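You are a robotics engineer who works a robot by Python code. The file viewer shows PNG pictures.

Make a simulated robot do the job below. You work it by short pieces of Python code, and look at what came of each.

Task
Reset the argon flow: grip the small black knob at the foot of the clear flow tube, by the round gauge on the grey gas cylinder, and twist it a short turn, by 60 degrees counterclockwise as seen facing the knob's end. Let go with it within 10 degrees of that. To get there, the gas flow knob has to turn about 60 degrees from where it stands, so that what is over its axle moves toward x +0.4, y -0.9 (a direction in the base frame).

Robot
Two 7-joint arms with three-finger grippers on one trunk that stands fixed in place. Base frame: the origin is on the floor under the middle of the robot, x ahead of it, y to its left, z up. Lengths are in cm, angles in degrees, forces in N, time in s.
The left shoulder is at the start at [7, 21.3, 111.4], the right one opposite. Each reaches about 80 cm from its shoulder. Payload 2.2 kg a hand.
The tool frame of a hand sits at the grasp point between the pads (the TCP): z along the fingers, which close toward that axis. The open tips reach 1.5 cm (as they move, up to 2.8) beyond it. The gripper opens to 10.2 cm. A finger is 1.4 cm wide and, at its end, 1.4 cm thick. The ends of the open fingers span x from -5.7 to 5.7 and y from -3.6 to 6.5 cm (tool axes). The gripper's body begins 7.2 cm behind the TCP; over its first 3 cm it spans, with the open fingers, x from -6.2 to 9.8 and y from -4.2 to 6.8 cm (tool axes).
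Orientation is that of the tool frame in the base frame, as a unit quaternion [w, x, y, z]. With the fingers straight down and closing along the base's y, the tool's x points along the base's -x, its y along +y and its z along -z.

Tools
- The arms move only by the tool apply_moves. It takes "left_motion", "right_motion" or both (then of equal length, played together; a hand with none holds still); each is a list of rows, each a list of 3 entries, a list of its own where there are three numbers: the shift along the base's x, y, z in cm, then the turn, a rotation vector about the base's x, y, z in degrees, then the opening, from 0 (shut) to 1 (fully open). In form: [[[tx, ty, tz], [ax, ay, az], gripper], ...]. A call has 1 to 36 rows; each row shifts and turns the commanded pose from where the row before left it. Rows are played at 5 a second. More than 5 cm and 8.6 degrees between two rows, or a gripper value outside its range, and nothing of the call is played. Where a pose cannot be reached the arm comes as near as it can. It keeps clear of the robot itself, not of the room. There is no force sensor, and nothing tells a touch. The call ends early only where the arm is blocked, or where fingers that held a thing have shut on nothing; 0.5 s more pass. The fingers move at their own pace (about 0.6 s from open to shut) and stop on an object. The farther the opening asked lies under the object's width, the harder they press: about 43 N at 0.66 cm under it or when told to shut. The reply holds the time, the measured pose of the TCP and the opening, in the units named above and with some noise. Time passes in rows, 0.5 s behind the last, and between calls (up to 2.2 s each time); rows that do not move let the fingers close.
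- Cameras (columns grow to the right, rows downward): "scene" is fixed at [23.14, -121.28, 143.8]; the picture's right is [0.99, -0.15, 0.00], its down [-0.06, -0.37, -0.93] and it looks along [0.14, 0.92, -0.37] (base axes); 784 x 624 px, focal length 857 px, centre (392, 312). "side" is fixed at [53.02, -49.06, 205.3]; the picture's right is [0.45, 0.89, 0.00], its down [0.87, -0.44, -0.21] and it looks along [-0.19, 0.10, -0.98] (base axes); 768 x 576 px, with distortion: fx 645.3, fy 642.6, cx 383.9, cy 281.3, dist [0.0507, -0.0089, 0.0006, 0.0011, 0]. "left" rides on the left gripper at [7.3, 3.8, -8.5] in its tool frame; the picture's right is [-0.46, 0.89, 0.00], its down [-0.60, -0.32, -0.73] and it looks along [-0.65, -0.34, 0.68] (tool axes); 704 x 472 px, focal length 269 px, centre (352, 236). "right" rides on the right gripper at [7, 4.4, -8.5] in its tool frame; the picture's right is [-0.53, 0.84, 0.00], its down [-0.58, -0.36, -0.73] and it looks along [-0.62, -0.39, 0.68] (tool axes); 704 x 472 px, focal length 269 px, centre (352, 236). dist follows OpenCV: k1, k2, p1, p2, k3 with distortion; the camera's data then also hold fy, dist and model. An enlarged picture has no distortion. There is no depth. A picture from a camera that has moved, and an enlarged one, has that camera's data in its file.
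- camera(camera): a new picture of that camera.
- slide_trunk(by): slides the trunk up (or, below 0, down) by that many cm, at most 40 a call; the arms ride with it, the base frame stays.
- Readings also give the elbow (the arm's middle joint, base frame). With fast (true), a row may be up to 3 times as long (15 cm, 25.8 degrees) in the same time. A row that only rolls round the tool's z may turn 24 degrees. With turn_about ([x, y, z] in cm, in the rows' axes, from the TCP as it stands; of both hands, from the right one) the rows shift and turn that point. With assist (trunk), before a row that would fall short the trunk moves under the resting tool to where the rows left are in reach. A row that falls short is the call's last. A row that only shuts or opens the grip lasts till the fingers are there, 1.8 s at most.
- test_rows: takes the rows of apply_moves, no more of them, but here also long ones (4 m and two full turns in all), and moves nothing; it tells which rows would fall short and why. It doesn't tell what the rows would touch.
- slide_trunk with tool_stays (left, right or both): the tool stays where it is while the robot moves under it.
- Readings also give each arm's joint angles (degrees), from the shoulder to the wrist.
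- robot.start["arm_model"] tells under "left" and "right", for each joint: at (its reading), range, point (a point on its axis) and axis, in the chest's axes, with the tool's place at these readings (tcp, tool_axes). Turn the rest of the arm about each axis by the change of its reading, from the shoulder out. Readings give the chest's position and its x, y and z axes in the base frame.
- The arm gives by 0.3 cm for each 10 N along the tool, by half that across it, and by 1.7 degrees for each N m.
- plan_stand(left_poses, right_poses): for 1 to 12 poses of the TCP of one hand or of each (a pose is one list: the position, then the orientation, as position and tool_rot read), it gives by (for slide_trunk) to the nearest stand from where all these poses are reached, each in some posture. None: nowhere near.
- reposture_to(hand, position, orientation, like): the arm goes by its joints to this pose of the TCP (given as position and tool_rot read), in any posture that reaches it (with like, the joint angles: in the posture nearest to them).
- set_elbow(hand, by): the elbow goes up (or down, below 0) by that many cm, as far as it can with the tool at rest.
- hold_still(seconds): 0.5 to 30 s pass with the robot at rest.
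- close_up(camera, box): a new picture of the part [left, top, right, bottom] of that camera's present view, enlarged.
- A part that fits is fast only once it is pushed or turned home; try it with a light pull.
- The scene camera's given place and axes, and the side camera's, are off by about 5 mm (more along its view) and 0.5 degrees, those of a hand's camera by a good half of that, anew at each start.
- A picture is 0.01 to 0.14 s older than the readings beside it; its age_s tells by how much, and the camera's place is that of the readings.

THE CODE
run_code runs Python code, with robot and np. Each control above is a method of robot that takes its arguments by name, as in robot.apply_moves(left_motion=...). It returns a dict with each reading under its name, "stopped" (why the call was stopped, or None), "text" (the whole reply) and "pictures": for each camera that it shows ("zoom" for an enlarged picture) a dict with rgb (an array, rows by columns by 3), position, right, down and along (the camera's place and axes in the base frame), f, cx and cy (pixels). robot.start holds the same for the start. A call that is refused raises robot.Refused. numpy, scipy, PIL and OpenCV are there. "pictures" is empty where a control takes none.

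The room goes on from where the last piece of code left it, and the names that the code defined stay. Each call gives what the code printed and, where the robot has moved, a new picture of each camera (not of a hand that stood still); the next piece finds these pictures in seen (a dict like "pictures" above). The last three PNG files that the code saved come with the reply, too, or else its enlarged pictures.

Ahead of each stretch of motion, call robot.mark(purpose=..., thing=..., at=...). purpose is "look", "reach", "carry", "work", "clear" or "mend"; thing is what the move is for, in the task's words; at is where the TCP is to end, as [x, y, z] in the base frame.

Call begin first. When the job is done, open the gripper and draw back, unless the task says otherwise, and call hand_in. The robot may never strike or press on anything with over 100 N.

Request:
begin()

```text
The code runs in /workdir/runs/start0.
clock: 0.0
left_position: [41.3, 0.07, 128.75]
left_tool_rot: [0.001, 0.0, 1.0, -0.001]
left_opening: 9.99
left_joint angles: [147.2, -3.3, -113.3, 43.8, -31.9, 115.2, -131.5]
left_elbow: [24.23, 16.9, 136.07]
right_position: [24.55, -33.22, 125.51]
right_tool_rot: [0.0, 0.0, 1.0, -0.001]
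right_opening: 9.95
right_joint angles: [19.9, 134.2, 21.5, 101.2, -33.7, 115.2, -154.4]
right_elbow: [2.15, -42.58, 132.87]
trunk travel left (down, up): [-65.2, 28.8]
chest position: [0.06, -0.01, 111.43]
chest axes: [[1.0, -0.0004, 0.0], [0.0004, 1.0, 0.0], [0.0, 0.0, 1.0]]
at 0 s; pictures: scene, right, left, side
```

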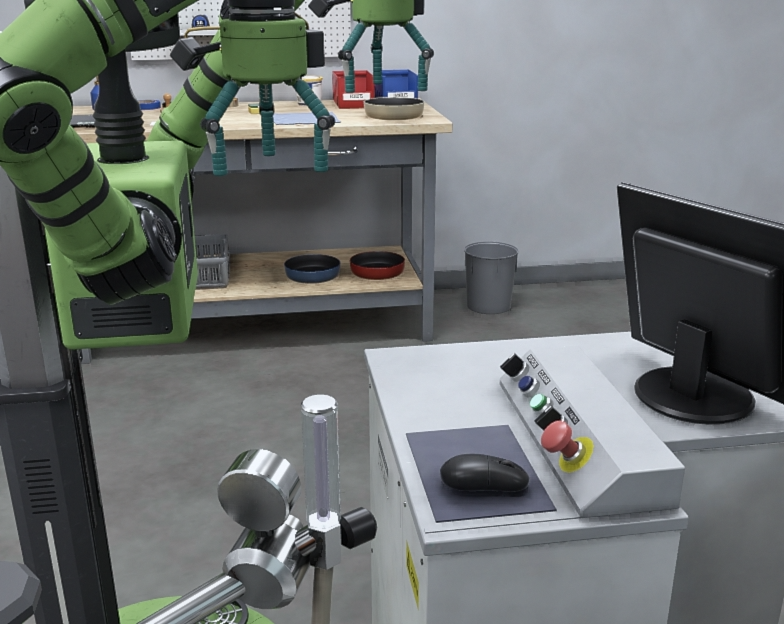

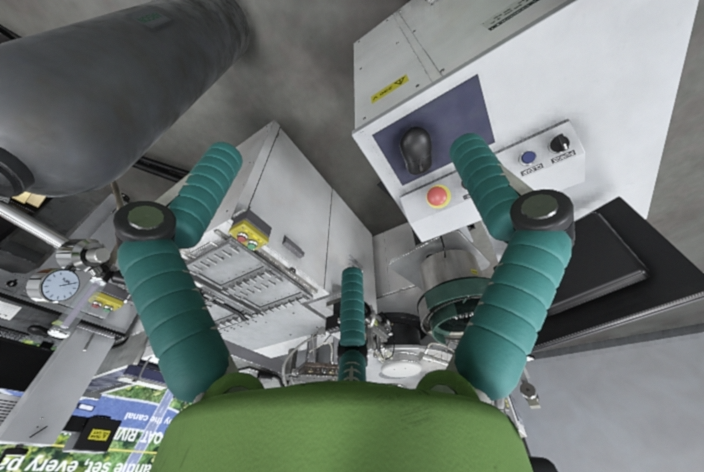

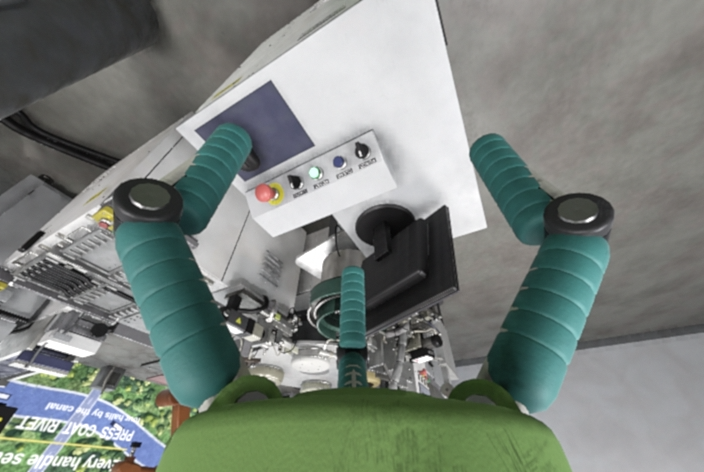

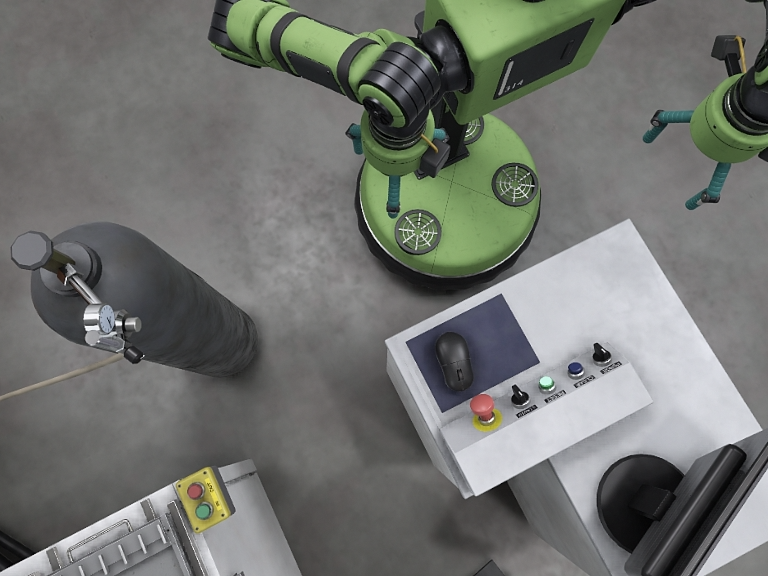

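```python
from PIL import Image
import json
z1=robot.close_up(camera="scene", box=[200,380,420,620])
z2=robot.close_up(camera="side", box=[60,280,180,380])
z3=robot.close_up(camera="right", box=[0,190,180,350])
for z in (z1,z2,z3):
    p=z['pictures']['zoom']; print({k:(v if k!='rgb' else v.shape) for k,v in p.items()})
print(robot.start['arm_model'])
for k,p in robot.start['pictures'].items(): print(k,{k:(v if k!='rgb' else v.shape) for k,v in p.items()})
```

```text
{'position': array([  23.14, -121.28,  143.8 ]), 'right': array([ 0.9888, -0.1492,  0.    ]), 'down': array([-0.0558, -0.3702, -0.9273]), 'along': array([ 0.1383,  0.9169, -0.3743]), 'f': 2228.8, 'cx': 605.2, 'cy': -176.8, 'age_s': 0.026, 'rgb': (624, 784, 3)}
{'position': array([ 53.02, -49.06, 205.3 ]), 'right': array([0.4522, 0.8919, 0.    ]), 'down': array([ 0.8716, -0.4419, -0.2121]), 'along': array([-0.1892,  0.0959, -0.9773]), 'f': 3721.4, 'cx': 1893.2, 'cy': 7.9, 'age_s': 0.015, 'rgb': (576, 768, 3)}
{'position': array([ 17.62, -28.69, 134.11]), 'right': array([ 5.345e-01,  8.451e-01, -4.000e-04]), 'down': array([ 0.5774, -0.3649,  0.7304]), 'along': array([ 0.6172, -0.3907, -0.683 ]), 'f': 794.3, 'cx': 1038.4, 'cy': 135.7, 'age_s': 0.032, 'rgb': (472, 704, 3)}
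{'left': {'at': [147.23, -3.29, -113.3, 43.79, -31.91, 115.16, -131.55], 'range': [[-66.0, 170.0], [-23.0, 147.0], [-147.0, 147.0], [2.0, 144.0], [-164.0, 164.0], [-115.0, 115.0], [-172.0, 172.0]], 'point': [[7.0, 14.62, 0.0], [7.0, 21.33, 0.0], [11.89, 20.81, 7.6], [24.17, 16.96, 24.57], [29.97, 12.73, 30.59], [41.34, -0.07, 38.67], [41.34, -0.08, 33.17]], 'axis': [[0.0, -1.0, 0.0], [-0.8408, 0.0, 0.5413], [-0.5404, 0.0574, -0.8394], [0.7845, 0.3949, -0.4781], [-0.6005, 0.6759, -0.4272], [0.7476, 0.6641, -0.0003], [-0.0013, 0.0018, 1.0]], 'slides': [False, False, False, False, False, False, False], 'tcp': [41.36, -0.11, 17.32], 'tool_axes': [[-1.0, -0.0011, -0.0013], [-0.0011, 1.0, -0.0018], [0.0013, -0.0018, -1.0]]}, 'right': {'at': [19.91, 134.22, 21.51, 101.22, -33.7, 115.16, -154.43], 'range': [[-66.0, 170.0], [-23.0, 147.0], [-147.0, 147.0], [2.0, 144.0], [-164.0, 164.0], [-115.0, 115.0], [-172.0, 172.0]], 'point': [[7.0, -14.62, 0.0], [7.0, -21.33, 0.0], [4.85, -27.81, 5.93], [2.09, -42.21, 21.4], [9.14, -40.61, 27.35], [24.59, -33.22, 35.41], [24.59, -33.22, 29.91]], 'axis': [[0.0, -1.0, 0.0], [-0.9402, 0.0, -0.3406], [-0.2375, -0.7167, 0.6557], [-0.5719, 0.6488, 0.502], [0.8164, 0.3903, 0.4256], [-0.4313, 0.9022, -0.0001], [0.0005, 0.0001, -1.0]], 'slides': [False, False, False, False, False, False, False], 'tcp': [24.6, -33.22, 14.06], 'tool_axes': [[-1.0, 0.0004, -0.0005], [0.0004, 1.0, 0.0001], [0.0005, 0.0001, -1.0]]}}
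scene {'position': array([  23.14, -121.28,  143.8 ]), 'right': array([ 0.9888, -0.1492,  0.    ]), 'down': array([-0.0558, -0.3702, -0.9273]), 'along': array([ 0.1383,  0.9169, -0.3743]), 'f': 857.2, 'cx': 392.0, 'cy': 312.0, 'age_s': 0.026, 'rgb': (624, 784, 3)}
right {'position': array([ 17.62, -28.69, 134.11]), 'right': array([ 5.345e-01,  8.451e-01, -4.000e-04]), 'down': array([ 0.5774, -0.3649,  0.7304]), 'along': array([ 0.6172, -0.3907, -0.683 ]), 'f': 269.3, 'cx': 352.0, 'cy': 236.0, 'age_s': 0.032, 'rgb': (472, 704, 3)}
left {'position': array([ 34.05,   3.74, 137.43]), 'right': array([ 4.631e-01,  8.863e-01, -5.000e-04]), 'down': array([ 0.6035, -0.3149,  0.7326]), 'along': array([ 0.6491, -0.3395, -0.6807]), 'f': 269.3, 'cx': 352.0, 'cy': 236.0, 'age_s': 0.047, 'rgb': (472, 704, 3)}
side {'position': array([ 53.02, -49.06, 205.3 ]), 'right': array([0.4522, 0.8919, 0.    ]), 'down': array([ 0.8716, -0.4419, -0.2121]), 'along': array([-0.1892,  0.0959, -0.9773]), 'f': 645.3, 'cx': 383.9, 'cy': 281.3, 'fy': 642.6, 'dist': array([ 0.0507, -0.0089,  0.0006,  0.0011,  0.    ]), 'model': 'radial', 'age_s': 0.015, 'rgb': (576, 768, 3)}
at 0 s; pictures: 002_zoom.png, 003_zoom.png, 004_zoom.png
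```

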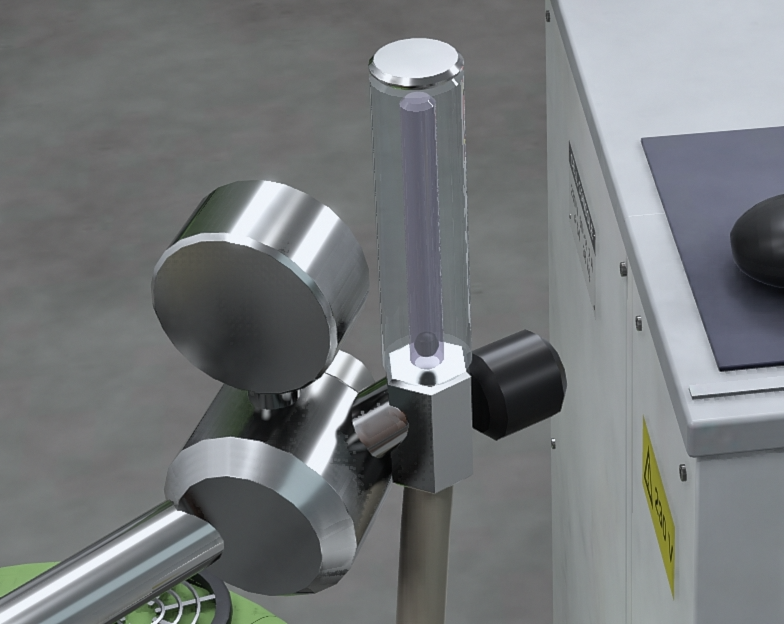

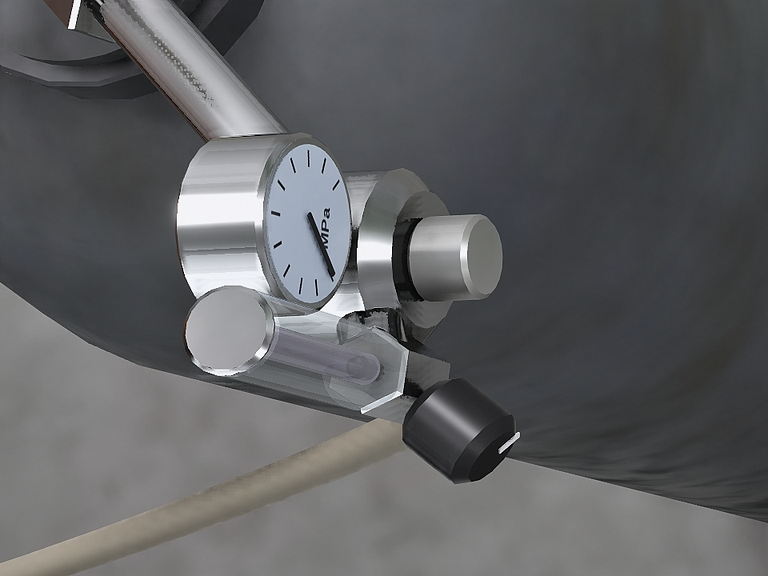

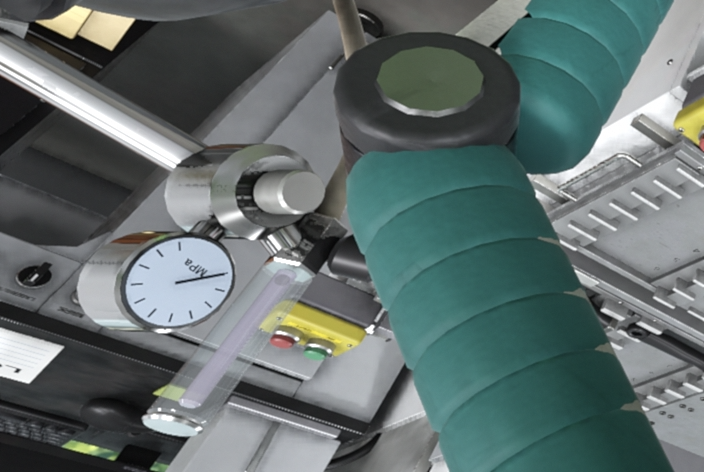

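```python
A=robot.close_up(camera="scene", box=[280,475,411,579])['pictures']['zoom']
B=robot.close_up(camera="side", box=[60,292,188,388])['pictures']['zoom']
C=robot.close_up(camera="right", box=[20,235,177,340])['pictures']['zoom']
for p in (A,B,C): print({k:(v if k!='rgb' else v.shape) for k,v in p.items()})
```

```text
{'position': array([  23.14, -121.28,  143.8 ]), 'right': array([ 0.9888, -0.1492,  0.    ]), 'down': array([-0.0558, -0.3702, -0.9273]), 'along': array([ 0.1383,  0.9169, -0.3743]), 'f': 5130.2, 'cx': 670.3, 'cy': -974.7, 'age_s': 0.026, 'rgb': (624, 784, 3)}
{'position': array([ 53.02, -49.06, 205.3 ]), 'right': array([0.4522, 0.8919, 0.    ]), 'down': array([ 0.8716, -0.4419, -0.2121]), 'along': array([-0.1892,  0.0959, -0.9773]), 'f': 3873.6, 'cx': 1931.1, 'cy': -63.4, 'age_s': 0.015, 'rgb': (576, 768, 3)}
{'position': array([ 17.62, -28.69, 134.11]), 'right': array([ 5.345e-01,  8.451e-01, -4.000e-04]), 'down': array([ 0.5774, -0.3649,  0.7304]), 'along': array([ 0.6172, -0.3907, -0.683 ]), 'f': 1207.4, 'cx': 1488.7, 'cy': 5.1, 'age_s': 0.032, 'rgb': (472, 704, 3)}
at 0 s; pictures: 005_zoom.png, 006_zoom.png, 007_zoom.png
```

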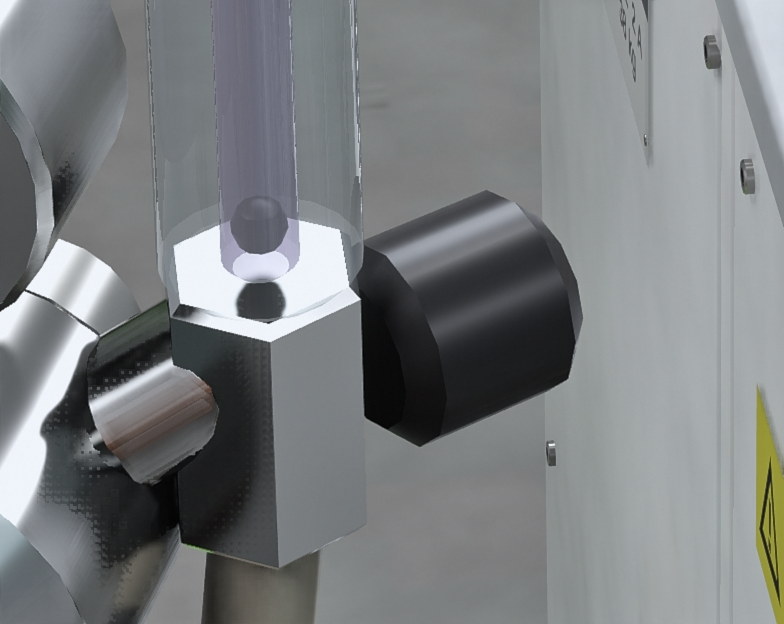

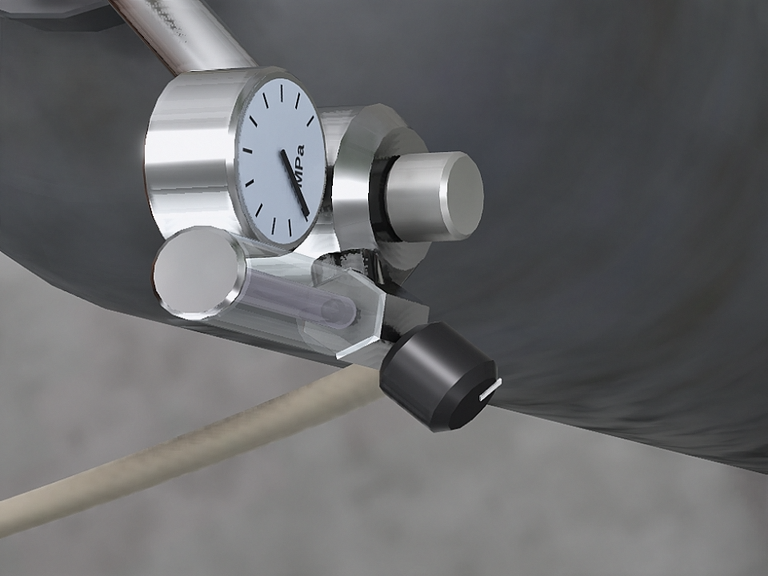

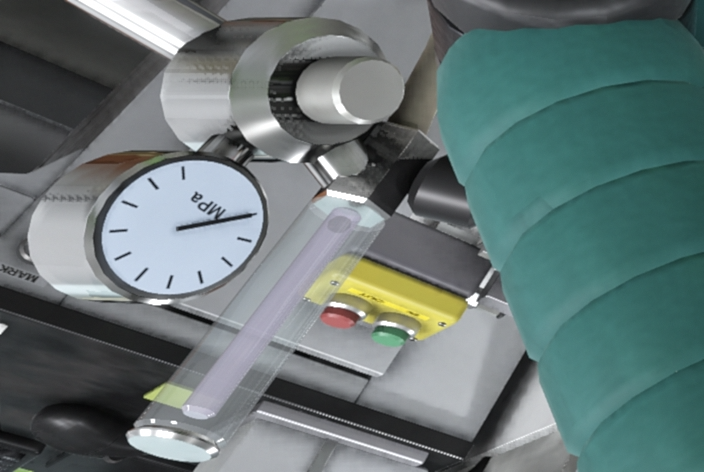

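```python
np.set_printoptions(precision=3,suppress=True)
def ray(p,u,v):
    d=p['along']+p['right']*(u-p['cx'])/p['f']+p['down']*(v-p['cy'])/p['f']
    return np.array(p['position']),d/np.linalg.norm(d)
def proj(p,X):
    X=np.atleast_2d(X)-p['position']
    z=X@p['along']
    return np.c_[p['cx']+p['f']*(X@p['right'])/z,p['cy']+p['f']*(X@p['down'])/z]
def tri(*rs):
    M=np.zeros((3,3));b=np.zeros(3)
    for o,d in rs:
        P=np.eye(3)-np.outer(d,d);M+=P;b+=P@o
    X=np.linalg.solve(M,b)
    return X,[round(float(np.linalg.norm(np.cross(X-o,d))),2) for o,d in rs]
A0=z1['pictures']['zoom']
print('ball',tri(ray(A,259,225),ray(B,335,310)),tri(ray(A,259,225),ray(B,335,310),ray(C,339,221)))
print('cap',tri(ray(A0,416,59),ray(B,195,272)),tri(ray(A0,416,59),ray(B,195,272),ray(C,172,445)))
print('knob',tri(ray(A,462,318),ray(B,438,377)))
print('gauge',tri(ray(B,283,153),ray(C,180,228)))
print('nub',tri(ray(B,465,196),ray(C,371,92)))
```

```text
ball (array([ 25.814, -77.988, 113.301]), [0.32, 0.32]) (array([ 25.801, -77.826, 112.925]), [0.42, 0.4, 0.31])
cap (array([ 25.813, -78.073, 120.764]), [0.33, 0.33]) (array([ 25.827, -77.909, 120.347]), [0.5, 0.39, 0.42])
knob (array([ 27.905, -77.007, 111.258]), [0.28, 0.28])
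gauge (array([ 22.646, -77.234, 114.799]), [0.08, 0.08])
nub (array([ 23.942, -75.2  , 109.696]), [0.04, 0.04])
at 0 s; pictures: none, as the robot has not moved
```

```python
from scipy.spatial.transform import Rotation as Rot
G1=robot.close_up(camera="scene", box=[185,55,349,185])['pictures']['zoom']
G2=robot.close_up(camera="side", box=[320,105,480,225])['pictures']['zoom']
def q2R(q): return Rot.from_quat([q[1],q[2],q[3],q[0]])
def R2q(R):
    q=R.as_quat(); return [float(q[3]),float(q[0]),float(q[1]),float(q[2])]
K=np.array([27.9,-76.9,111.0]); az=np.radians(25)
a=np.array([np.cos(az),np.sin(az),0]); b=np.array([-np.sin(az),np.cos(az),0]); up=np.array([0,0,1.])
for lean in (0,8,11,13,15,20):
    l=np.radians(lean); z=-(a*np.cos(l)+b*np.sin(l)); x=up; y=np.cross(z,x)
    R=Rot.from_matrix(np.c_[x,y,z]); P=K-1.9*z
    r=robot.plan_stand(right_poses=[list(map(float,P))+R2q(R)])
    print(lean,r['text'])
```

```text
0 by: None
8 by: None
11 by: None
13 by: None
15 by: None
20 by: 0.0
at 0 s; pictures: scene, side, 008_zoom.png, 009_zoom.png
```

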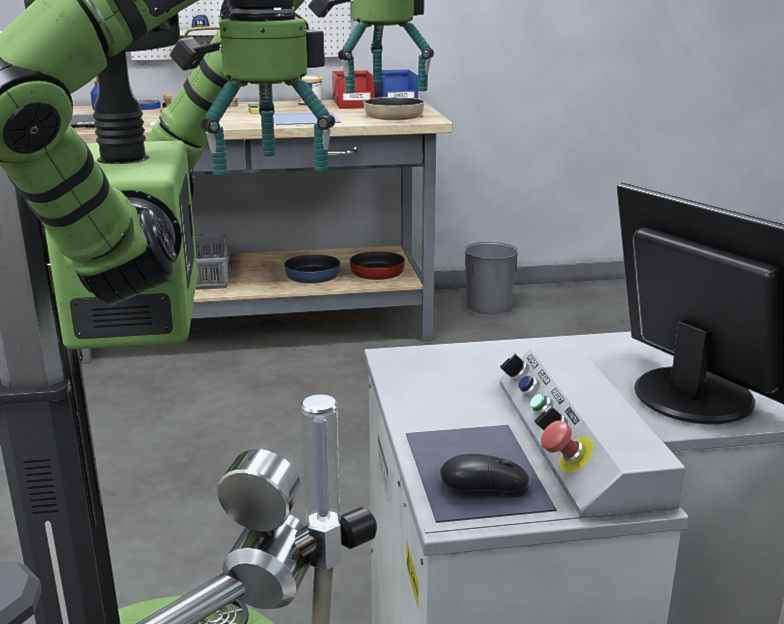

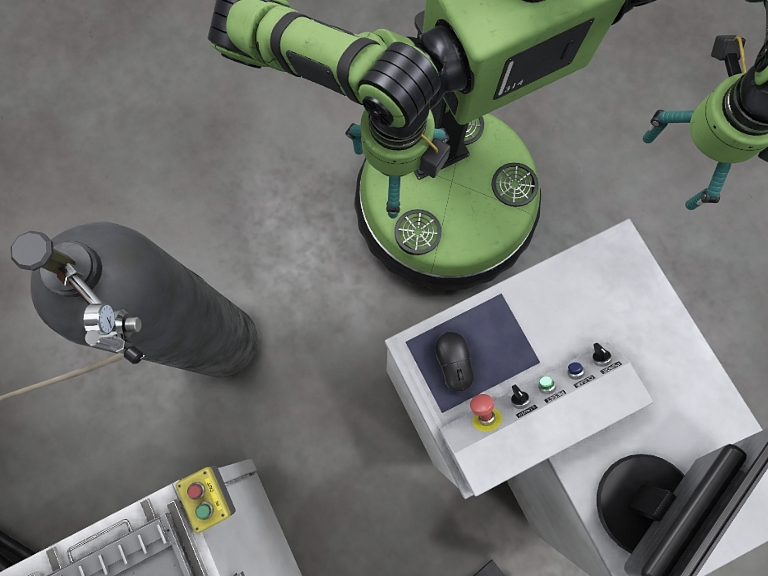

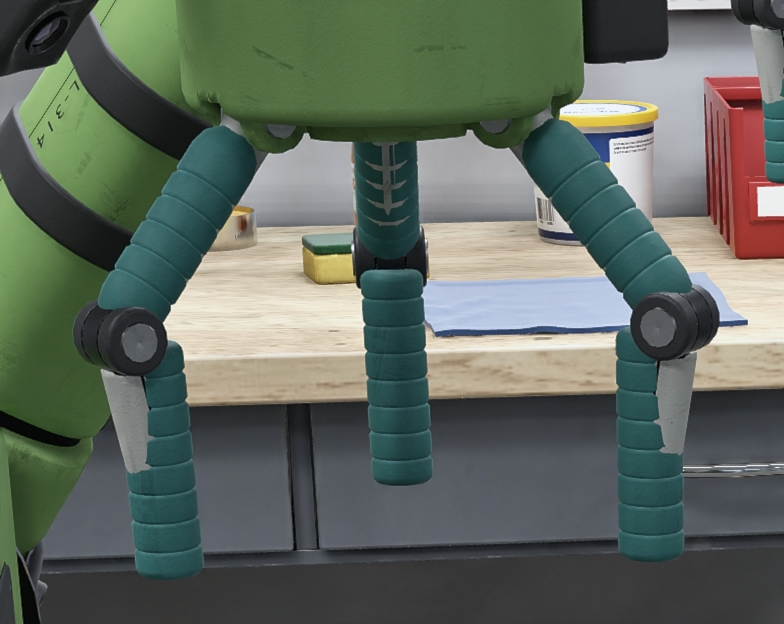

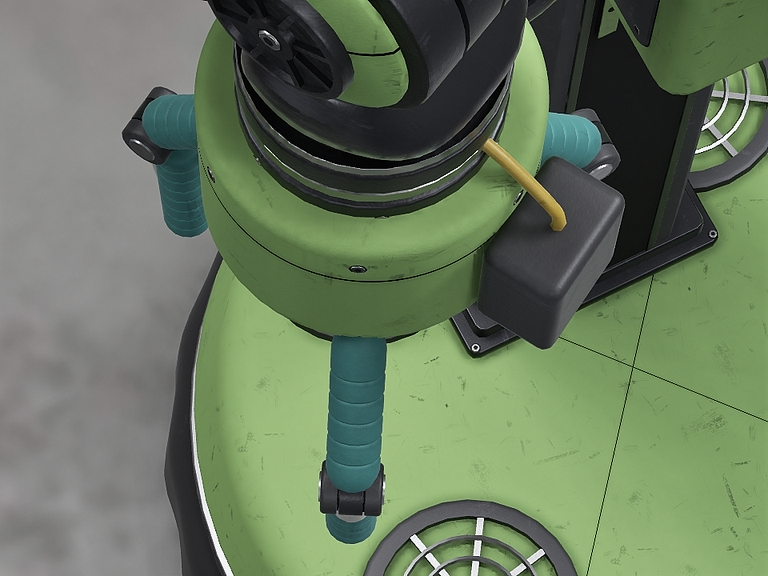

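```python
AM=robot.start['arm_model']['right']
def fk(q,chest=np.array([0.06,-0.01,111.43])):
    Rm=np.eye(3); t=np.zeros(3); pts=[]
    for i in range(7):
        ax=np.array(AM['axis'][i]); ax=ax/np.linalg.norm(ax); p=np.array(AM['point'][i])
        pts.append(Rm@p+t+chest)
        Ri=Rot.from_rotvec(ax*np.radians(q[i]-AM['at'][i])).as_matrix()
        t=t+Rm@(p-Ri@p); Rm=Rm@Ri
    return Rm@np.array(AM['tcp'])+t+chest, Rm@np.array(AM['tool_axes']).T, np.array(pts)
P0=np.array(robot.start['right_position']); R0=q2R(robot.start['right_tool_rot'])
print(robot.start.keys())
p,Rm,pts=fk(AM['at']); print(p,pts, np.linalg.norm(pts[3]-pts[1]),np.linalg.norm(pts[5]-pts[3]))
for e in (2,10,15,20,30,40):
    q=list(AM['at']);q[3]=e; pts=fk(q)[2]; print(e,np.linalg.norm(pts[5]-pts[1]))
for lean in (0,10,12,14,16,18):
  for roll in (0,):
    l=np.radians(lean); z=-(a*np.cos(l)+b*np.sin(l)); x=up; y=np.cross(z,x)
    R=Rot.from_matrix(np.c_[x,y,z])*Rot.from_rotvec([0,0,np.radians(roll)]); P=K-1.9*z
    rv=np.degrees((R*R0.inv()).as_rotvec())
    r=robot.test_rows(right_motion=[[list(P-P0),list(rv),0.5]])
    print(lean,roll,np.linalg.norm(P-21.35*z-np.array([7.06,-21.33,111.43])),r['text'])
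```

```text
dict_keys(['stopped', 'text', 'clock', 'left_position', 'left_tool_rot', 'left_opening', 'left_joint angles', 'left_elbow', 'right_position', 'right_tool_rot', 'right_opening', 'right_joint angles', 'right_elbow', 'trunk travel left (down, up)', 'chest position', 'chest axes', 'pictures', 'arm_model'])
[ 24.66 -33.23 125.49] [[  7.06 -14.63 111.43]
 [  7.06 -21.34 111.43]
 [  4.91 -27.82 117.36]
 [  2.15 -42.22 132.83]
 [  9.2  -40.62 138.78]
 [ 24.65 -33.23 146.84]
 [ 24.65 -33.23 141.34]] 30.299216161478505 27.988394023237557
2 58.09482265017164
10 58.283690275457744
15 58.25776587793112
20 58.12111925396704
30 57.51691603135886
40 56.475701516380475
0 0 62.04270160684865 right hand would fall short: row 1 (row 1: joint 6, 7 at its end (1 is at the shoulder); short by 40.8 cm and 83.0 degrees; no clear posture reaches the last pose from here; it does with the tool turned by [0.0, 0.0, 30.0] degrees about the base axes; with assist the robot looks for a place from which the rows are in reach)
10 0 58.092693177588224 right hand would fall short: row 1 (row 1: joint 6, 7 at its end (1 is at the shoulder); short by 40.6 cm and 85.0 degrees; another posture of the arm reaches the last pose; with assist the robot looks for a place from which the rows are in reach)
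12 0 57.287962072903426 right hand would fall short: row 1 (row 1: joint 6, 7 at its end (1 is at the shoulder); short by 40.5 cm and 86.0 degrees; another posture of the arm reaches the last pose; with assist the robot looks for a place from which the rows are in reach)
14 0 56.480190583378494 right hand would fall short: row 1 (row 1: joint 6, 7 at its end (1 is at the shoulder); short by 40.5 cm and 86.0 degrees; another posture of the arm reaches the last pose; with assist the robot looks for a place from which the rows are in reach)
16 0 55.67025197180325 right hand would fall short: row 1 (row 1: joint 6, 7 at its end (1 is at the shoulder); short by 40.4 cm and 87.0 degrees; another posture of the arm reaches the last pose; with assist the robot looks for a place from which the rows are in reach)
18 0 54.859058921000255 right hand would fall short: row 1 (row 1: joint 6, 7 at its end (1 is at the shoulder); short by 40.4 cm and 87.0 degrees; another posture of the arm reaches the last pose; with assist the robot looks for a place from which the rows are in reach)
at 0 s; pictures: scene, side
```

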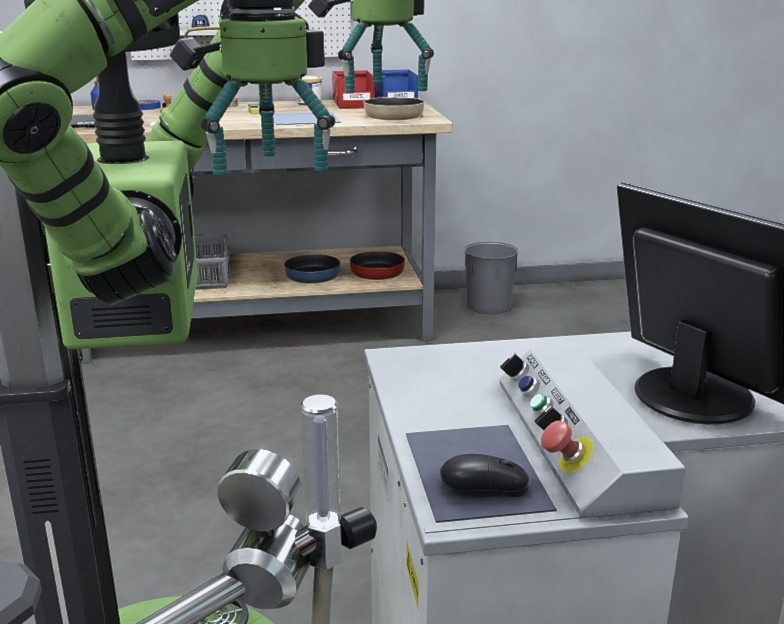

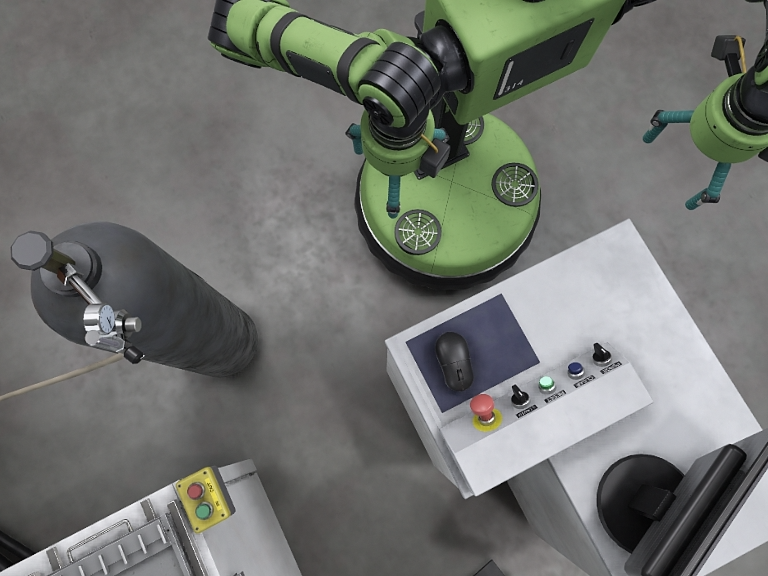

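```python
from scipy.optimize import least_squares
import cv2
S=robot.start['pictures']
def rayd(p,u,v):
    if 'dist' in p:
        Km=np.array([[p['f'],0,p['cx']],[0,p['fy'],p['cy']],[0,0,1]])
        x,y=cv2.undistortPoints(np.array([[[u,v]]],float),Km,np.array(p['dist']))[0,0]
        d=p['along']+p['right']*x+p['down']*y
        return np.array(p['position']),d/np.linalg.norm(d)
    return ray(p,u,v)
print('console corner',tri(rayd(S['side'],386,342),ray(S['scene'],424,543)))
print('estop',tri(rayd(S['side'],482,404),ray(S['scene'],556,436)))
print('red btn',tri(rayd(S['side'],194,492),ray(C,337,319)))
print('monitor corner',tri(ray(S['right'],704,295),ray(S['left'],456,292)))
lo=np.array(AM['range'])[:,0]; hi=np.array(AM['range'])[:,1]
def ik(P,R,q0,w=0.002):
    def f(q):
        p,Rm,_=fk(q)
        return np.r_[p-P,20*(Rot.from_matrix(Rm)*R.inv()).as_rotvec(),w*(q-q0)]
    s=least_squares(f,np.clip(q0,lo+.1,hi-.1),bounds=(lo,hi))
    return s.x,np.linalg.norm(s.fun[:6])
def gpose(K,a,lean,theta,back,fing):
    # fing: tool angle (deg) of the finger that lies on the lean side
    b=np.cross(up,a); b/=np.linalg.norm(b); l=np.radians(lean)
    z=-(a*np.cos(l)+b*np.sin(l)); e=-a*np.sin(l)+b*np.cos(l)
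    R=Rot.from_matrix(np.c_[e,np.cross(z,e),z])*Rot.from_rotvec([0,0,-np.radians(fing)])
    T=Rot.from_rotvec(a*np.radians(theta))
    return K+T.apply(-back*z),T*R
qs=np.array(robot.start['right_joint angles'])
for fing in (90,-30,210,30,150,270):
    P,R=gpose(K,a,14,-30,2.0,fing)
    sols=[]
    for q7 in (-150,-50,50,150):
        q0=qs.copy(); q0[6]=q7; q,e=ik(P,R,q0); 
        if e<.05:
            q0[6]=q[6]; sols.append(q.round(0))
    cam=R.apply([7,4.4,0])
    print(fing,'cam angle',round(np.degrees(np.arctan2(cam[2],cam@b))),sols[:3])
```

```text
console corner (array([ 39.439, -41.857,  82.51 ]), [0.62, 0.62])
estop (array([ 57.727, -32.166,  89.418]), [0.46, 0.46])
red btn (array([ 38.907, -79.221, 112.708]), [11.07, 11.07])
monitor corner (array([ 83.76 ,   0.439, 109.993]), [0.11, 0.11])
90 cam angle 29 []
-30 cam angle -93 []
210 cam angle 148 []
30 cam angle -32 []
150 cam angle 87 []
270 cam angle -151 []
at 0 s; pictures: none, as the robot has not moved
```

```python
print('red btn',tri(rayd(S['side'],194,492),ray(S['right'],241,240)))
def ik(P,R,q0,w=0.002):
    def f(q,w,q0):
        p,Rm,_=fk(q)
        return np.r_[p-P,20*(Rot.from_matrix(Rm)*R.inv()).as_rotvec(),w*(q-q0)]
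    s=least_squares(f,np.clip(q0,lo+.1,hi-.1),bounds=(lo,hi),args=(w,q0))
    s=least_squares(f,s.x,bounds=(lo,hi),args=(w/20,s.x))
    return s.x,np.linalg.norm(s.fun[:6])
for fing in (90,-30,210,30,150,270):
    P,R=gpose(K,a,14,-30,2.0,fing)
    cam=R.apply([7,4.4,0])
    print(fing,'cam angle',round(np.degrees(np.arctan2(cam[2],cam@b))))
    for q7 in (-150,0,150):
        q0=qs.copy(); q0[6]=q7; q,e=ik(P,R,q0); 
        print('   ',q.round(0),round(e,3),fk(q)[2][3])
```

```text
red btn (array([ 48.481, -85.11 ,  83.092]), [0.12, 0.12])
90 cam angle 29
    [ -55.  147.  -37.   80.  -96.   83. -172.] 9.649 [ 28.415 -39.209 123.376]
    [ -55.  147.  -37.   80.  -96.   83. -172.] 9.649 [ 28.415 -39.209 123.377]
    [ -66.  130.    0.   40. -111.  104.  141.] 0.568 [ 25.891 -44.492 116.67 ]
-30 cam angle -93
    [ -66.  130.    0.   40. -111.  104.  -99.] 0.57 [ 25.89  -44.492 116.67 ]
    [ -66.  130.    0.   40. -111.  104.  -99.] 0.57 [ 25.89  -44.492 116.67 ]
    [ -66.  131.   76.    2. -164.   91.  172.] 22.546 [ 27.258 -42.361 119.687]
210 cam angle 148
    [ -66.  133. -102.    2. -164.  -98. -172.] 15.788 [ 23.656 -45.379 119.478]
    [ -66.  130.    0.   40. -111.  104.   21.] 0.571 [ 25.891 -44.491 116.67 ]
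    [ -66.  130.    0.   40. -111.  104.   21.] 0.571 [ 25.891 -44.491 116.67 ]
30 cam angle -32
    [ -66.  130.    0.   40. -111.  104. -159.] 0.569 [ 25.89  -44.492 116.67 ]
    [ -66.  130.    0.   40. -111.  104. -159.] 0.569 [ 25.89  -44.492 116.67 ]
    [ -66.  111.   52.   50. -164.  115.  172.] 5.951 [ 19.523 -48.718 115.056]
150 cam angle 87
    [ -66.  147.  -66.   94. -138.   47. -172.] 22.132 [ 29.34  -39.968 120.068]
    [ -66.  130.    0.   40. -111.  104.   81.] 0.569 [ 25.891 -44.491 116.67 ]
    [ -66.  130.    0.   40. -111.  104.   81.] 0.569 [ 25.891 -44.491 116.67 ]
270 cam angle -151
    [ -66.  130.    0.   40. -111.  104.  -39.] 0.572 [ 25.89  -44.492 116.67 ]
    [ -66.  130.    0.   40. -111.  104.  -39.] 0.572 [ 25.89  -44.492 116.67 ]
    [ -66.  130.    0.   40. -111.  104.  -39.] 0.572 [ 25.89  -44.492 116.67 ]
at 0 s; pictures: none, as the robot has not moved
```

```python
def atz(r,z): o,d=r; return o+d*(z-o[2])/d[2]
print('valve',atz(rayd(S['side'],58,263),109.7),'wheel',tri(rayd(S['side'],31,250),ray(S['scene'],-10,585)),'foot',atz(rayd(S['side'],222,340),0))
for fing in (90,-30,210,30,150,270):
    P,R=gpose(K,a,14,-30,2.0,fing)
    cam=R.apply([7,4.4,0])
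    print(fing,'cam angle',round(np.degrees(np.arctan2(cam[2],cam@b))))
    for q3,q5 in ((-90,0),(-45,-45),(0,-90),(90,0),(45,45)):
      best=None
      for q7 in (-120,0,120):
        q0=np.array([90,55,q3,35,q5,105,q7.__float__()]); q,e=ik(P,R,q0)
        if best is None or e<best[1]: best=(q,e)
      q,e=best
      print('   ',q.round(0),round(e,3),fk(q)[2][3])
```

```text
valve [  9.723 -82.265 109.7  ] wheel (array([  8.245, -83.315, 114.496]), [0.11, 0.11]) foot [  7.082 -83.558   0.   ]
90 cam angle 29
    [ 62.  47.   5.  33.  96.  99. 105.] 0.0 [ 26.295 -43.722 104.567]
    [ 69.  37.  44.  33.  53.  86. 108.] 0.0 [ 29.264 -40.954 105.078]
    [ 82.  31.  81.  33.   8.  80. 119.] 0.0 [ 31.232 -39.348 108.35 ]
    [ 78.  32.  72.  33.  19.  81. 116.] 0.0 [ 30.949 -39.544 107.43 ]
    [ 70.  36.  48.  33.  48.  85. 109.] 0.0 [ 29.565 -40.688 105.33 ]
-30 cam angle -93
    [ 104.   57. -147.   33. -139.  110. -107.] 0.0 [ 24.934 -45.715 113.538]
    [  73.   34.   56.   33.   39.   83. -129.] 0.0 [ 30.096 -40.233 105.913]
    [  86.   46.  118.    2.  -32.   97. -118.] 0.551 [ 26.17  -44.694 108.7  ]
    [  91.   32.  105.   33.  -22.   81. -112.] 0.0 [ 31.328 -39.48  111.163]
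    [  70.   36.   48.   33.   48.   85. -131.] 0.0 [ 29.563 -40.692 105.334]
210 cam angle 148
    [ 104.   57. -147.   33. -139.  110.   13.] 0.0 [ 24.937 -45.713 113.537]
    [ 69.  37.  44.  33.  53.  86. -12.] 0.0 [ 29.262 -40.959 105.089]
    [82. 31. 81. 33.  8. 80. -1.] 0.0 [ 31.225 -39.358 108.355]
    [ 91.  32. 105.  33. -22.  81.   8.] 0.0 [ 31.326 -39.483 111.163]
    [ 70.  36.  48.  33.  48.  85. -11.] 0.0 [ 29.562 -40.695 105.34 ]
30 cam angle -32
    [ 62.  47.   6.  33.  95.  98. 165.] 0.0 [ 26.37  -43.649 104.54 ]
    [ 70.  35.  49.  33.  47.  85. 169.] 0.0 [ 29.643 -40.62  105.403]
    [ 74.  34.  59.  33.  35.  83. 172.] 0.0 [ 30.282 -40.075 106.158]
    [  91.   31.  105.   33.  -22.   81. -172.] 0.0 [ 31.339 -39.464 111.119]
    [ 69.  37.  43.  33.  55.  87. 168.] 0.0 [ 29.178 -41.029 105.015]
150 cam angle 87
    [62. 47.  6. 33. 95. 98. 45.] 0.0 [ 26.372 -43.649 104.546]
    [68. 38. 40. 33. 58. 88. 47.] 0.0 [ 28.956 -41.23  104.873]
    [85. 31. 89. 33. -2. 80. 62.] 0.0 [ 31.39  -39.278 109.346]
    [ 88.  31.  97.  33. -13.  80.  65.] 0.0 [ 31.416 -39.327 110.285]
    [69. 37. 43. 33. 55. 87. 48.] 0.0 [ 29.178 -41.031 105.021]
270 cam angle -151
    [ 62.  47.   6.  33.  95.  98. -75.] 0.0 [ 26.374 -43.649 104.551]
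    [ 70.  35.  49.  33.  47.  85. -71.] 0.0 [ 29.64  -40.627 105.413]
    [ 85.  31.  89.  33.  -2.  80. -58.] 0.0 [ 31.385 -39.285 109.344]
    [ 88.  31.  97.  33. -13.  80. -55.] 0.0 [ 31.411 -39.333 110.282]
    [ 69.  37.  43.  33.  55.  87. -72.] 0.0 [ 29.177 -41.035 105.026]
at 0 s; pictures: none, as the robot has not moved
```

```python
def segd(X,p,q):
    p=np.array(p,float);q=np.array(q,float)
    t=np.clip(((X-p)@(q-p))/((q-p)@(q-p)),0,1); return np.linalg.norm(X-p-np.multiply.outer(t,q-p),axis=-1)
OBS=[([8,-83.3,0],[8,-83.3,93],12.5),([8,-83.3,95],[8,-83.3,114],4),([8,-83,109.7],[22,-80,109.7],1.2),([25.8,-78,100],[25.8,-78,120.5],1.3),([22.2,-78.3,109],[22.2,-78.3,114.8],3.2),([22,-80,109.7],[23.7,-75.8,109.7],1.3),([26,-78,111],[28.3,-76.8,111],1.3)]
def body(q):
    p,Rm,pts=fk(q); X=[];r=[]
    for t in np.linspace(0,1,6):
        X+= [pts[1]*(1-t)+pts[3]*t, pts[3]*(1-t)+pts[5]*t, pts[5]*(1-t)+(p-10*Rm[:,2])*t]; r+=[6,5.5,5.5]
    for an in (90,-30,210):
        for zz in (-3,1): X.append(p+Rm@[6*np.cos(np.radians(an)),6*np.sin(np.radians(an)),zz]); r.append(1.2)
    X.append(p+Rm@[7.5,4.7,-9.5]); r.append(3)
    return np.array(X),np.array(r)
def clear(q):
    X,r=body(q); return min((segd(X,p,q_)-r-rr).min() for p,q_,rr in OBS), (X[:,2]-r).min()
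for fing,q7 in ((210,0),(270,-60),(-30,-110)):
  for q3,q5 in ((0,90),(45,50),(80,10),(105,-22),(135,-60)):
    P,R=gpose(K,a,20,-20,9.0,fing)
    q,e=ik(P,R,np.array([62+q3*.3,35,q3,35,q5,85,q7]),w=0.01)
    T=np.linspace(0,1,21); Q=[qs*(1-t)+q*t for t in T]
    TP=np.array([fk(x)[0] for x in Q]); cl=np.array([clear(x) for x in Q])
    print(fing,q.round(0),round(e,3),'dev',segd(TP,P0,P).max().round(1),'minz',TP[:,2].min().round(1),'len',np.linalg.norm(np.diff(TP,axis=0),axis=1).sum().round(0),'clear',cl[:,0].min().round(1),cl[:,0].argmin(),cl[:,1].min().round(1))
    if fing==210: print(TP[::2].round(0).tolist())
```

```text
210 [ 54.  38.  11.  50.  92.  99. -34.] 0.0 dev 21.5 minz 109.9 len 72.0 clear 0.5 18 94.0
[[25.0, -33.0, 125.0], [24.0, -32.0, 127.0], [22.0, -31.0, 130.0], [20.0, -33.0, 134.0], [18.0, -37.0, 137.0], [16.0, -43.0, 138.0], [16.0, -51.0, 137.0], [17.0, -59.0, 133.0], [21.0, -66.0, 127.0], [26.0, -70.0, 119.0], [34.0, -71.0, 110.0]]
210 [ 65.  22.  50.  50.  48.  80. -27.] 0.0 dev 24.6 minz 109.9 len 79.0 clear -1.5 18 95.3
[[25.0, -33.0, 125.0], [25.0, -32.0, 128.0], [23.0, -32.0, 132.0], [21.0, -34.0, 136.0], [17.0, -38.0, 139.0], [14.0, -44.0, 140.0], [12.0, -52.0, 138.0], [13.0, -60.0, 133.0], [16.0, -67.0, 126.0], [24.0, -71.0, 118.0], [34.0, -71.0, 110.0]]
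210 [ 81.  15.  82.  50.   7.  72. -11.] 0.0 dev 28.9 minz 109.9 len 89.0 clear -3.2 17 98.4
[[25.0, -33.0, 125.0], [25.0, -32.0, 129.0], [23.0, -33.0, 134.0], [19.0, -35.0, 138.0], [14.0, -39.0, 141.0], [9.0, -46.0, 141.0], [7.0, -54.0, 138.0], [7.0, -62.0, 132.0], [12.0, -69.0, 124.0], [22.0, -72.0, 116.0], [34.0, -71.0, 110.0]]
210 [ 93.  16. 106.  50. -24.  74.   3.] 0.0 dev 32.5 minz 109.9 len 97.0 clear -4.2 17 100.3
[[25.0, -33.0, 125.0], [24.0, -33.0, 130.0], [22.0, -33.0, 136.0], [17.0, -36.0, 140.0], [10.0, -41.0, 142.0], [5.0, -48.0, 141.0], [2.0, -56.0, 136.0], [3.0, -64.0, 129.0], [9.0, -70.0, 121.0], [20.0, -73.0, 114.0], [34.0, -71.0, 110.0]]
210 [106.  24. 135.  50. -59.  84.  14.] 0.0 dev 37.0 minz 109.5 len 108.0 clear -3.0 17 95.6
[[25.0, -33.0, 125.0], [24.0, -33.0, 131.0], [20.0, -34.0, 137.0], [13.0, -38.0, 142.0], [5.0, -43.0, 143.0], [-2.0, -51.0, 139.0], [-5.0, -59.0, 132.0], [-2.0, -67.0, 124.0], [6.0, -72.0, 115.0], [19.0, -74.0, 110.0], [34.0, -71.0, 110.0]]
270 [ 54.  38.  11.  50.  92.  99. -94.] 0.0 dev 21.5 minz 109.9 len 72.0 clear 0.9 16 94.0
270 [ 65.  22.  50.  50.  48.  80. -87.] 0.0 dev 24.6 minz 109.9 len 79.0 clear -1.4 16 95.3
270 [ 81.  15.  82.  50.   7.  72. -71.] 0.0 dev 28.9 minz 109.9 len 89.0 clear -4.0 17 98.4
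270 [ 93.  16. 106.  50. -24.  74. -57.] 0.0 dev 32.5 minz 109.9 len 97.0 clear -3.8 18 100.1
270 [106.  24. 135.  50. -59.  84. -46.] 0.0 dev 37.0 minz 109.5 len 108.0 clear -2.9 16 95.6
-30 [  54.   39.   11.   50.   92.   99. -154.] 0.0 dev 21.5 minz 109.9 len 72.0 clear 0.3 18 94.0
-30 [  66.   21.   52.   50.   46.   79. -146.] 0.0 dev 24.8 minz 109.9 len 79.0 clear -1.7 18 95.4
-30 [  82.   15.   84.   50.    4.   72. -130.] 0.0 dev 29.2 minz 109.9 len 89.0 clear -2.9 18 97.2
-30 [  94.   17.  108.   50.  -26.   74. -117.] 0.0 dev 32.7 minz 109.9 len 98.0 clear -2.4 18 97.2
-30 [ 107.   24.  136.   50.  -60.   84. -105.] 0.0 dev 37.1 minz 109.4 len 109.0 clear -1.9 15 95.4
at 0 s; pictures: none, as the robot has not moved
```

```python
import time
def rodr(ax,t):
    Kx=np.array([[0,-ax[2],ax[1]],[ax[2],0,-ax[0]],[-ax[1],ax[0],0]])
    return np.eye(3)+np.sin(t)[:,None,None]*Kx+(1-np.cos(t))[:,None,None]*(Kx@Kx)
AX=np.array(AM['axis']);AX/=np.linalg.norm(AX,axis=1)[:,None];PT=np.array(AM['point'])
def fkv(Q,chest=np.array([0.06,-0.01,111.43])):
    n=len(Q);Rm=np.tile(np.eye(3),(n,1,1));t=np.zeros((n,3))
    for i in range(7):
        Ri=rodr(AX[i],np.radians(Q[:,i]-AM['at'][i]))
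        t=t+np.einsum('nij,nj->ni',Rm,PT[i]-Ri@PT[i]);Rm=Rm@Ri
    return Rm@np.array(AM['tcp'])+t+chest,Rm@np.array(AM['tool_axes']).T
Pg,Rg=gpose(K,a,17,-30,7.0,210)
qg,e=ik(Pg,Rg,np.array([62,45,10,38,88,97,-15.]),w=0.01); print(qg,e,Pg)
N=16
def cost(x):
    Q=np.vstack([qs,x.reshape(N-1,7),qg]); p,Rm=fkv(Q)
    d=np.linalg.norm(p-np.array([24,-77.5,113]),axis=1)
    return np.r_[(np.diff(Q,axis=0)*np.array([1,1,1,1,.7,.7,.5])*0.25).ravel(),1.5*np.diff(p,axis=0).ravel(),8*np.diff(Rm,axis=0).ravel(),1.0*np.maximum(0,np.minimum(22,11+np.arange(N,-1,-1)*2.0)-d)]
x0=np.array([qs*(1-t)+qg*t for t in np.linspace(0,1,N+1)[1:-1]])
hi2=hi.copy();hi2[5]=110
t0=time.time()
s=least_squares(cost,np.clip(x0,lo+1,hi2-1).ravel(),bounds=(np.tile(lo,N-1),np.tile(hi2,N-1)),max_nfev=60)
Q=np.vstack([qs,s.x.reshape(N-1,7),qg]); TP,TR=fkv(Q); print(time.time()-t0)
for q,p,Rm in zip(Q,TP,TR): print(q.round(0),p.round(1),Rm[:,2].round(2),np.round(clear(q),1))
def mkrows(Ps,Rs,gs):
    return [[[float(v) for v in Ps[i+1]-Ps[i]],[float(v) for v in np.degrees((Rs[i+1]*Rs[i].inv()).as_rotvec())],float(gs[i])] for i in range(len(Ps)-1)]
Ps=[P0]+list(TP[1:]);Rs=[R0]+[Rot.from_matrix(m) for m in TR[1:]]
for th in (-30,-15,0,15,30):
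    p,r=gpose(K,a,14,th,2.0,210);Ps.append(p);Rs.append(r)
rows=mkrows(Ps,Rs,[0.45]*len(Ps))
print([round(np.linalg.norm(r[1]),1) for r in rows])
print(robot.test_rows(right_motion=rows)['text'])
```

```text
[ 60.273  40.683  10.154  36.948  88.605  99.202 -17.208] 1.1873054843875946e-07 [ 33.218 -72.465 109.977]
0.40259695053100586
[  20.  134.   22.  101.  -34.  115. -154.] [ 24.7 -33.2 125.5] [-0.  0. -1.] [ 35.6 105.4]
[  23.  124.   16.   97.  -28.  110. -148.] [ 26.6 -33.9 125.1] [ 0.09  0.35 -0.93] [ 30.4 105.4]
[  24.  112.   15.   91.  -22.  110. -141.] [ 27.9 -35.1 124.8] [ 0.06  0.64 -0.77] [ 25.7 105.4]
[  24.  101.   14.   85.  -16.  110. -134.] [ 29.  -36.6 124.6] [ 0.01  0.86 -0.51] [ 19.8 105.4]
[  23.   89.   14.   80.   -9.  110. -126.] [ 29.9 -38.4 124.4] [-0.06  0.98 -0.21] [ 14.2 105.4]
[  23.   79.   14.   76.   -2.  110. -117.] [ 30.4 -40.6 123.9] [-0.14  0.99  0.09] [ 11.2 102. ]
[  24.   70.   14.   72.    6.  110. -109.] [ 30.7 -43.1 123.2] [-0.22  0.91  0.35] [ 9.8 97.8]
[ 26.  62.  13.  69.  13. 110. -99.] [ 30.9 -45.8 122.3] [-0.31  0.77  0.56] [10.5 94.6]
[ 28.  56.  13.  66.  21. 110. -90.] [ 31.1 -48.6 121.3] [-0.41  0.59  0.7 ] [13.1 92.3]
[ 31.  50.  12.  63.  28. 110. -80.] [ 31.3 -51.5 120.1] [-0.5   0.4   0.77] [13.  90.8]
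[ 35.  46.  12.  59.  36. 110. -71.] [ 31.5 -54.4 118.9] [-0.58  0.2   0.79] [12.7 90.2]
[ 39.  43.  11.  55.  45. 110. -61.] [ 31.8 -57.3 117.5] [-0.66  0.02  0.75] [12.4 90.3]
[ 44.  41.  11.  52.  53. 110. -52.] [ 32.1 -60.1 116. ] [-0.72 -0.15  0.67] [ 9.3 91.1]
[ 48.  39.  10.  48.  62. 109. -42.] [ 32.4 -63.  114.5] [-0.77 -0.3   0.57] [ 6.4 92.1]
[ 52.  39.  10.  44.  71. 107. -33.] [ 32.8 -66.  113. ] [-0.79 -0.43  0.44] [ 4.7 93.4]
[ 56.  39.  10.  41.  80. 103. -25.] [ 33.1 -69.2 111.5] [-0.78 -0.54  0.3 ] [ 4.4 95. ]
[ 60.  41.  10.  37.  89.  99. -17.] [ 33.2 -72.5 110. ] [-0.76 -0.63  0.15] [ 5.6 96.7]
[np.float64(22.0), np.float64(20.2), np.float64(20.0), np.float64(19.7), np.float64(18.6), np.float64(17.2), np.float64(15.9), np.float64(14.7), np.float64(13.8), np.float64(13.1), np.float64(12.5), np.float64(12.0), np.float64(11.8), np.float64(11.6), np.float64(11.4), np.float64(11.4), np.float64(3.0), np.float64(15.0), np.float64(15.0), np.float64(15.0), np.float64(15.0)]
every row is in reach
at 0 s; pictures: scene, side
```

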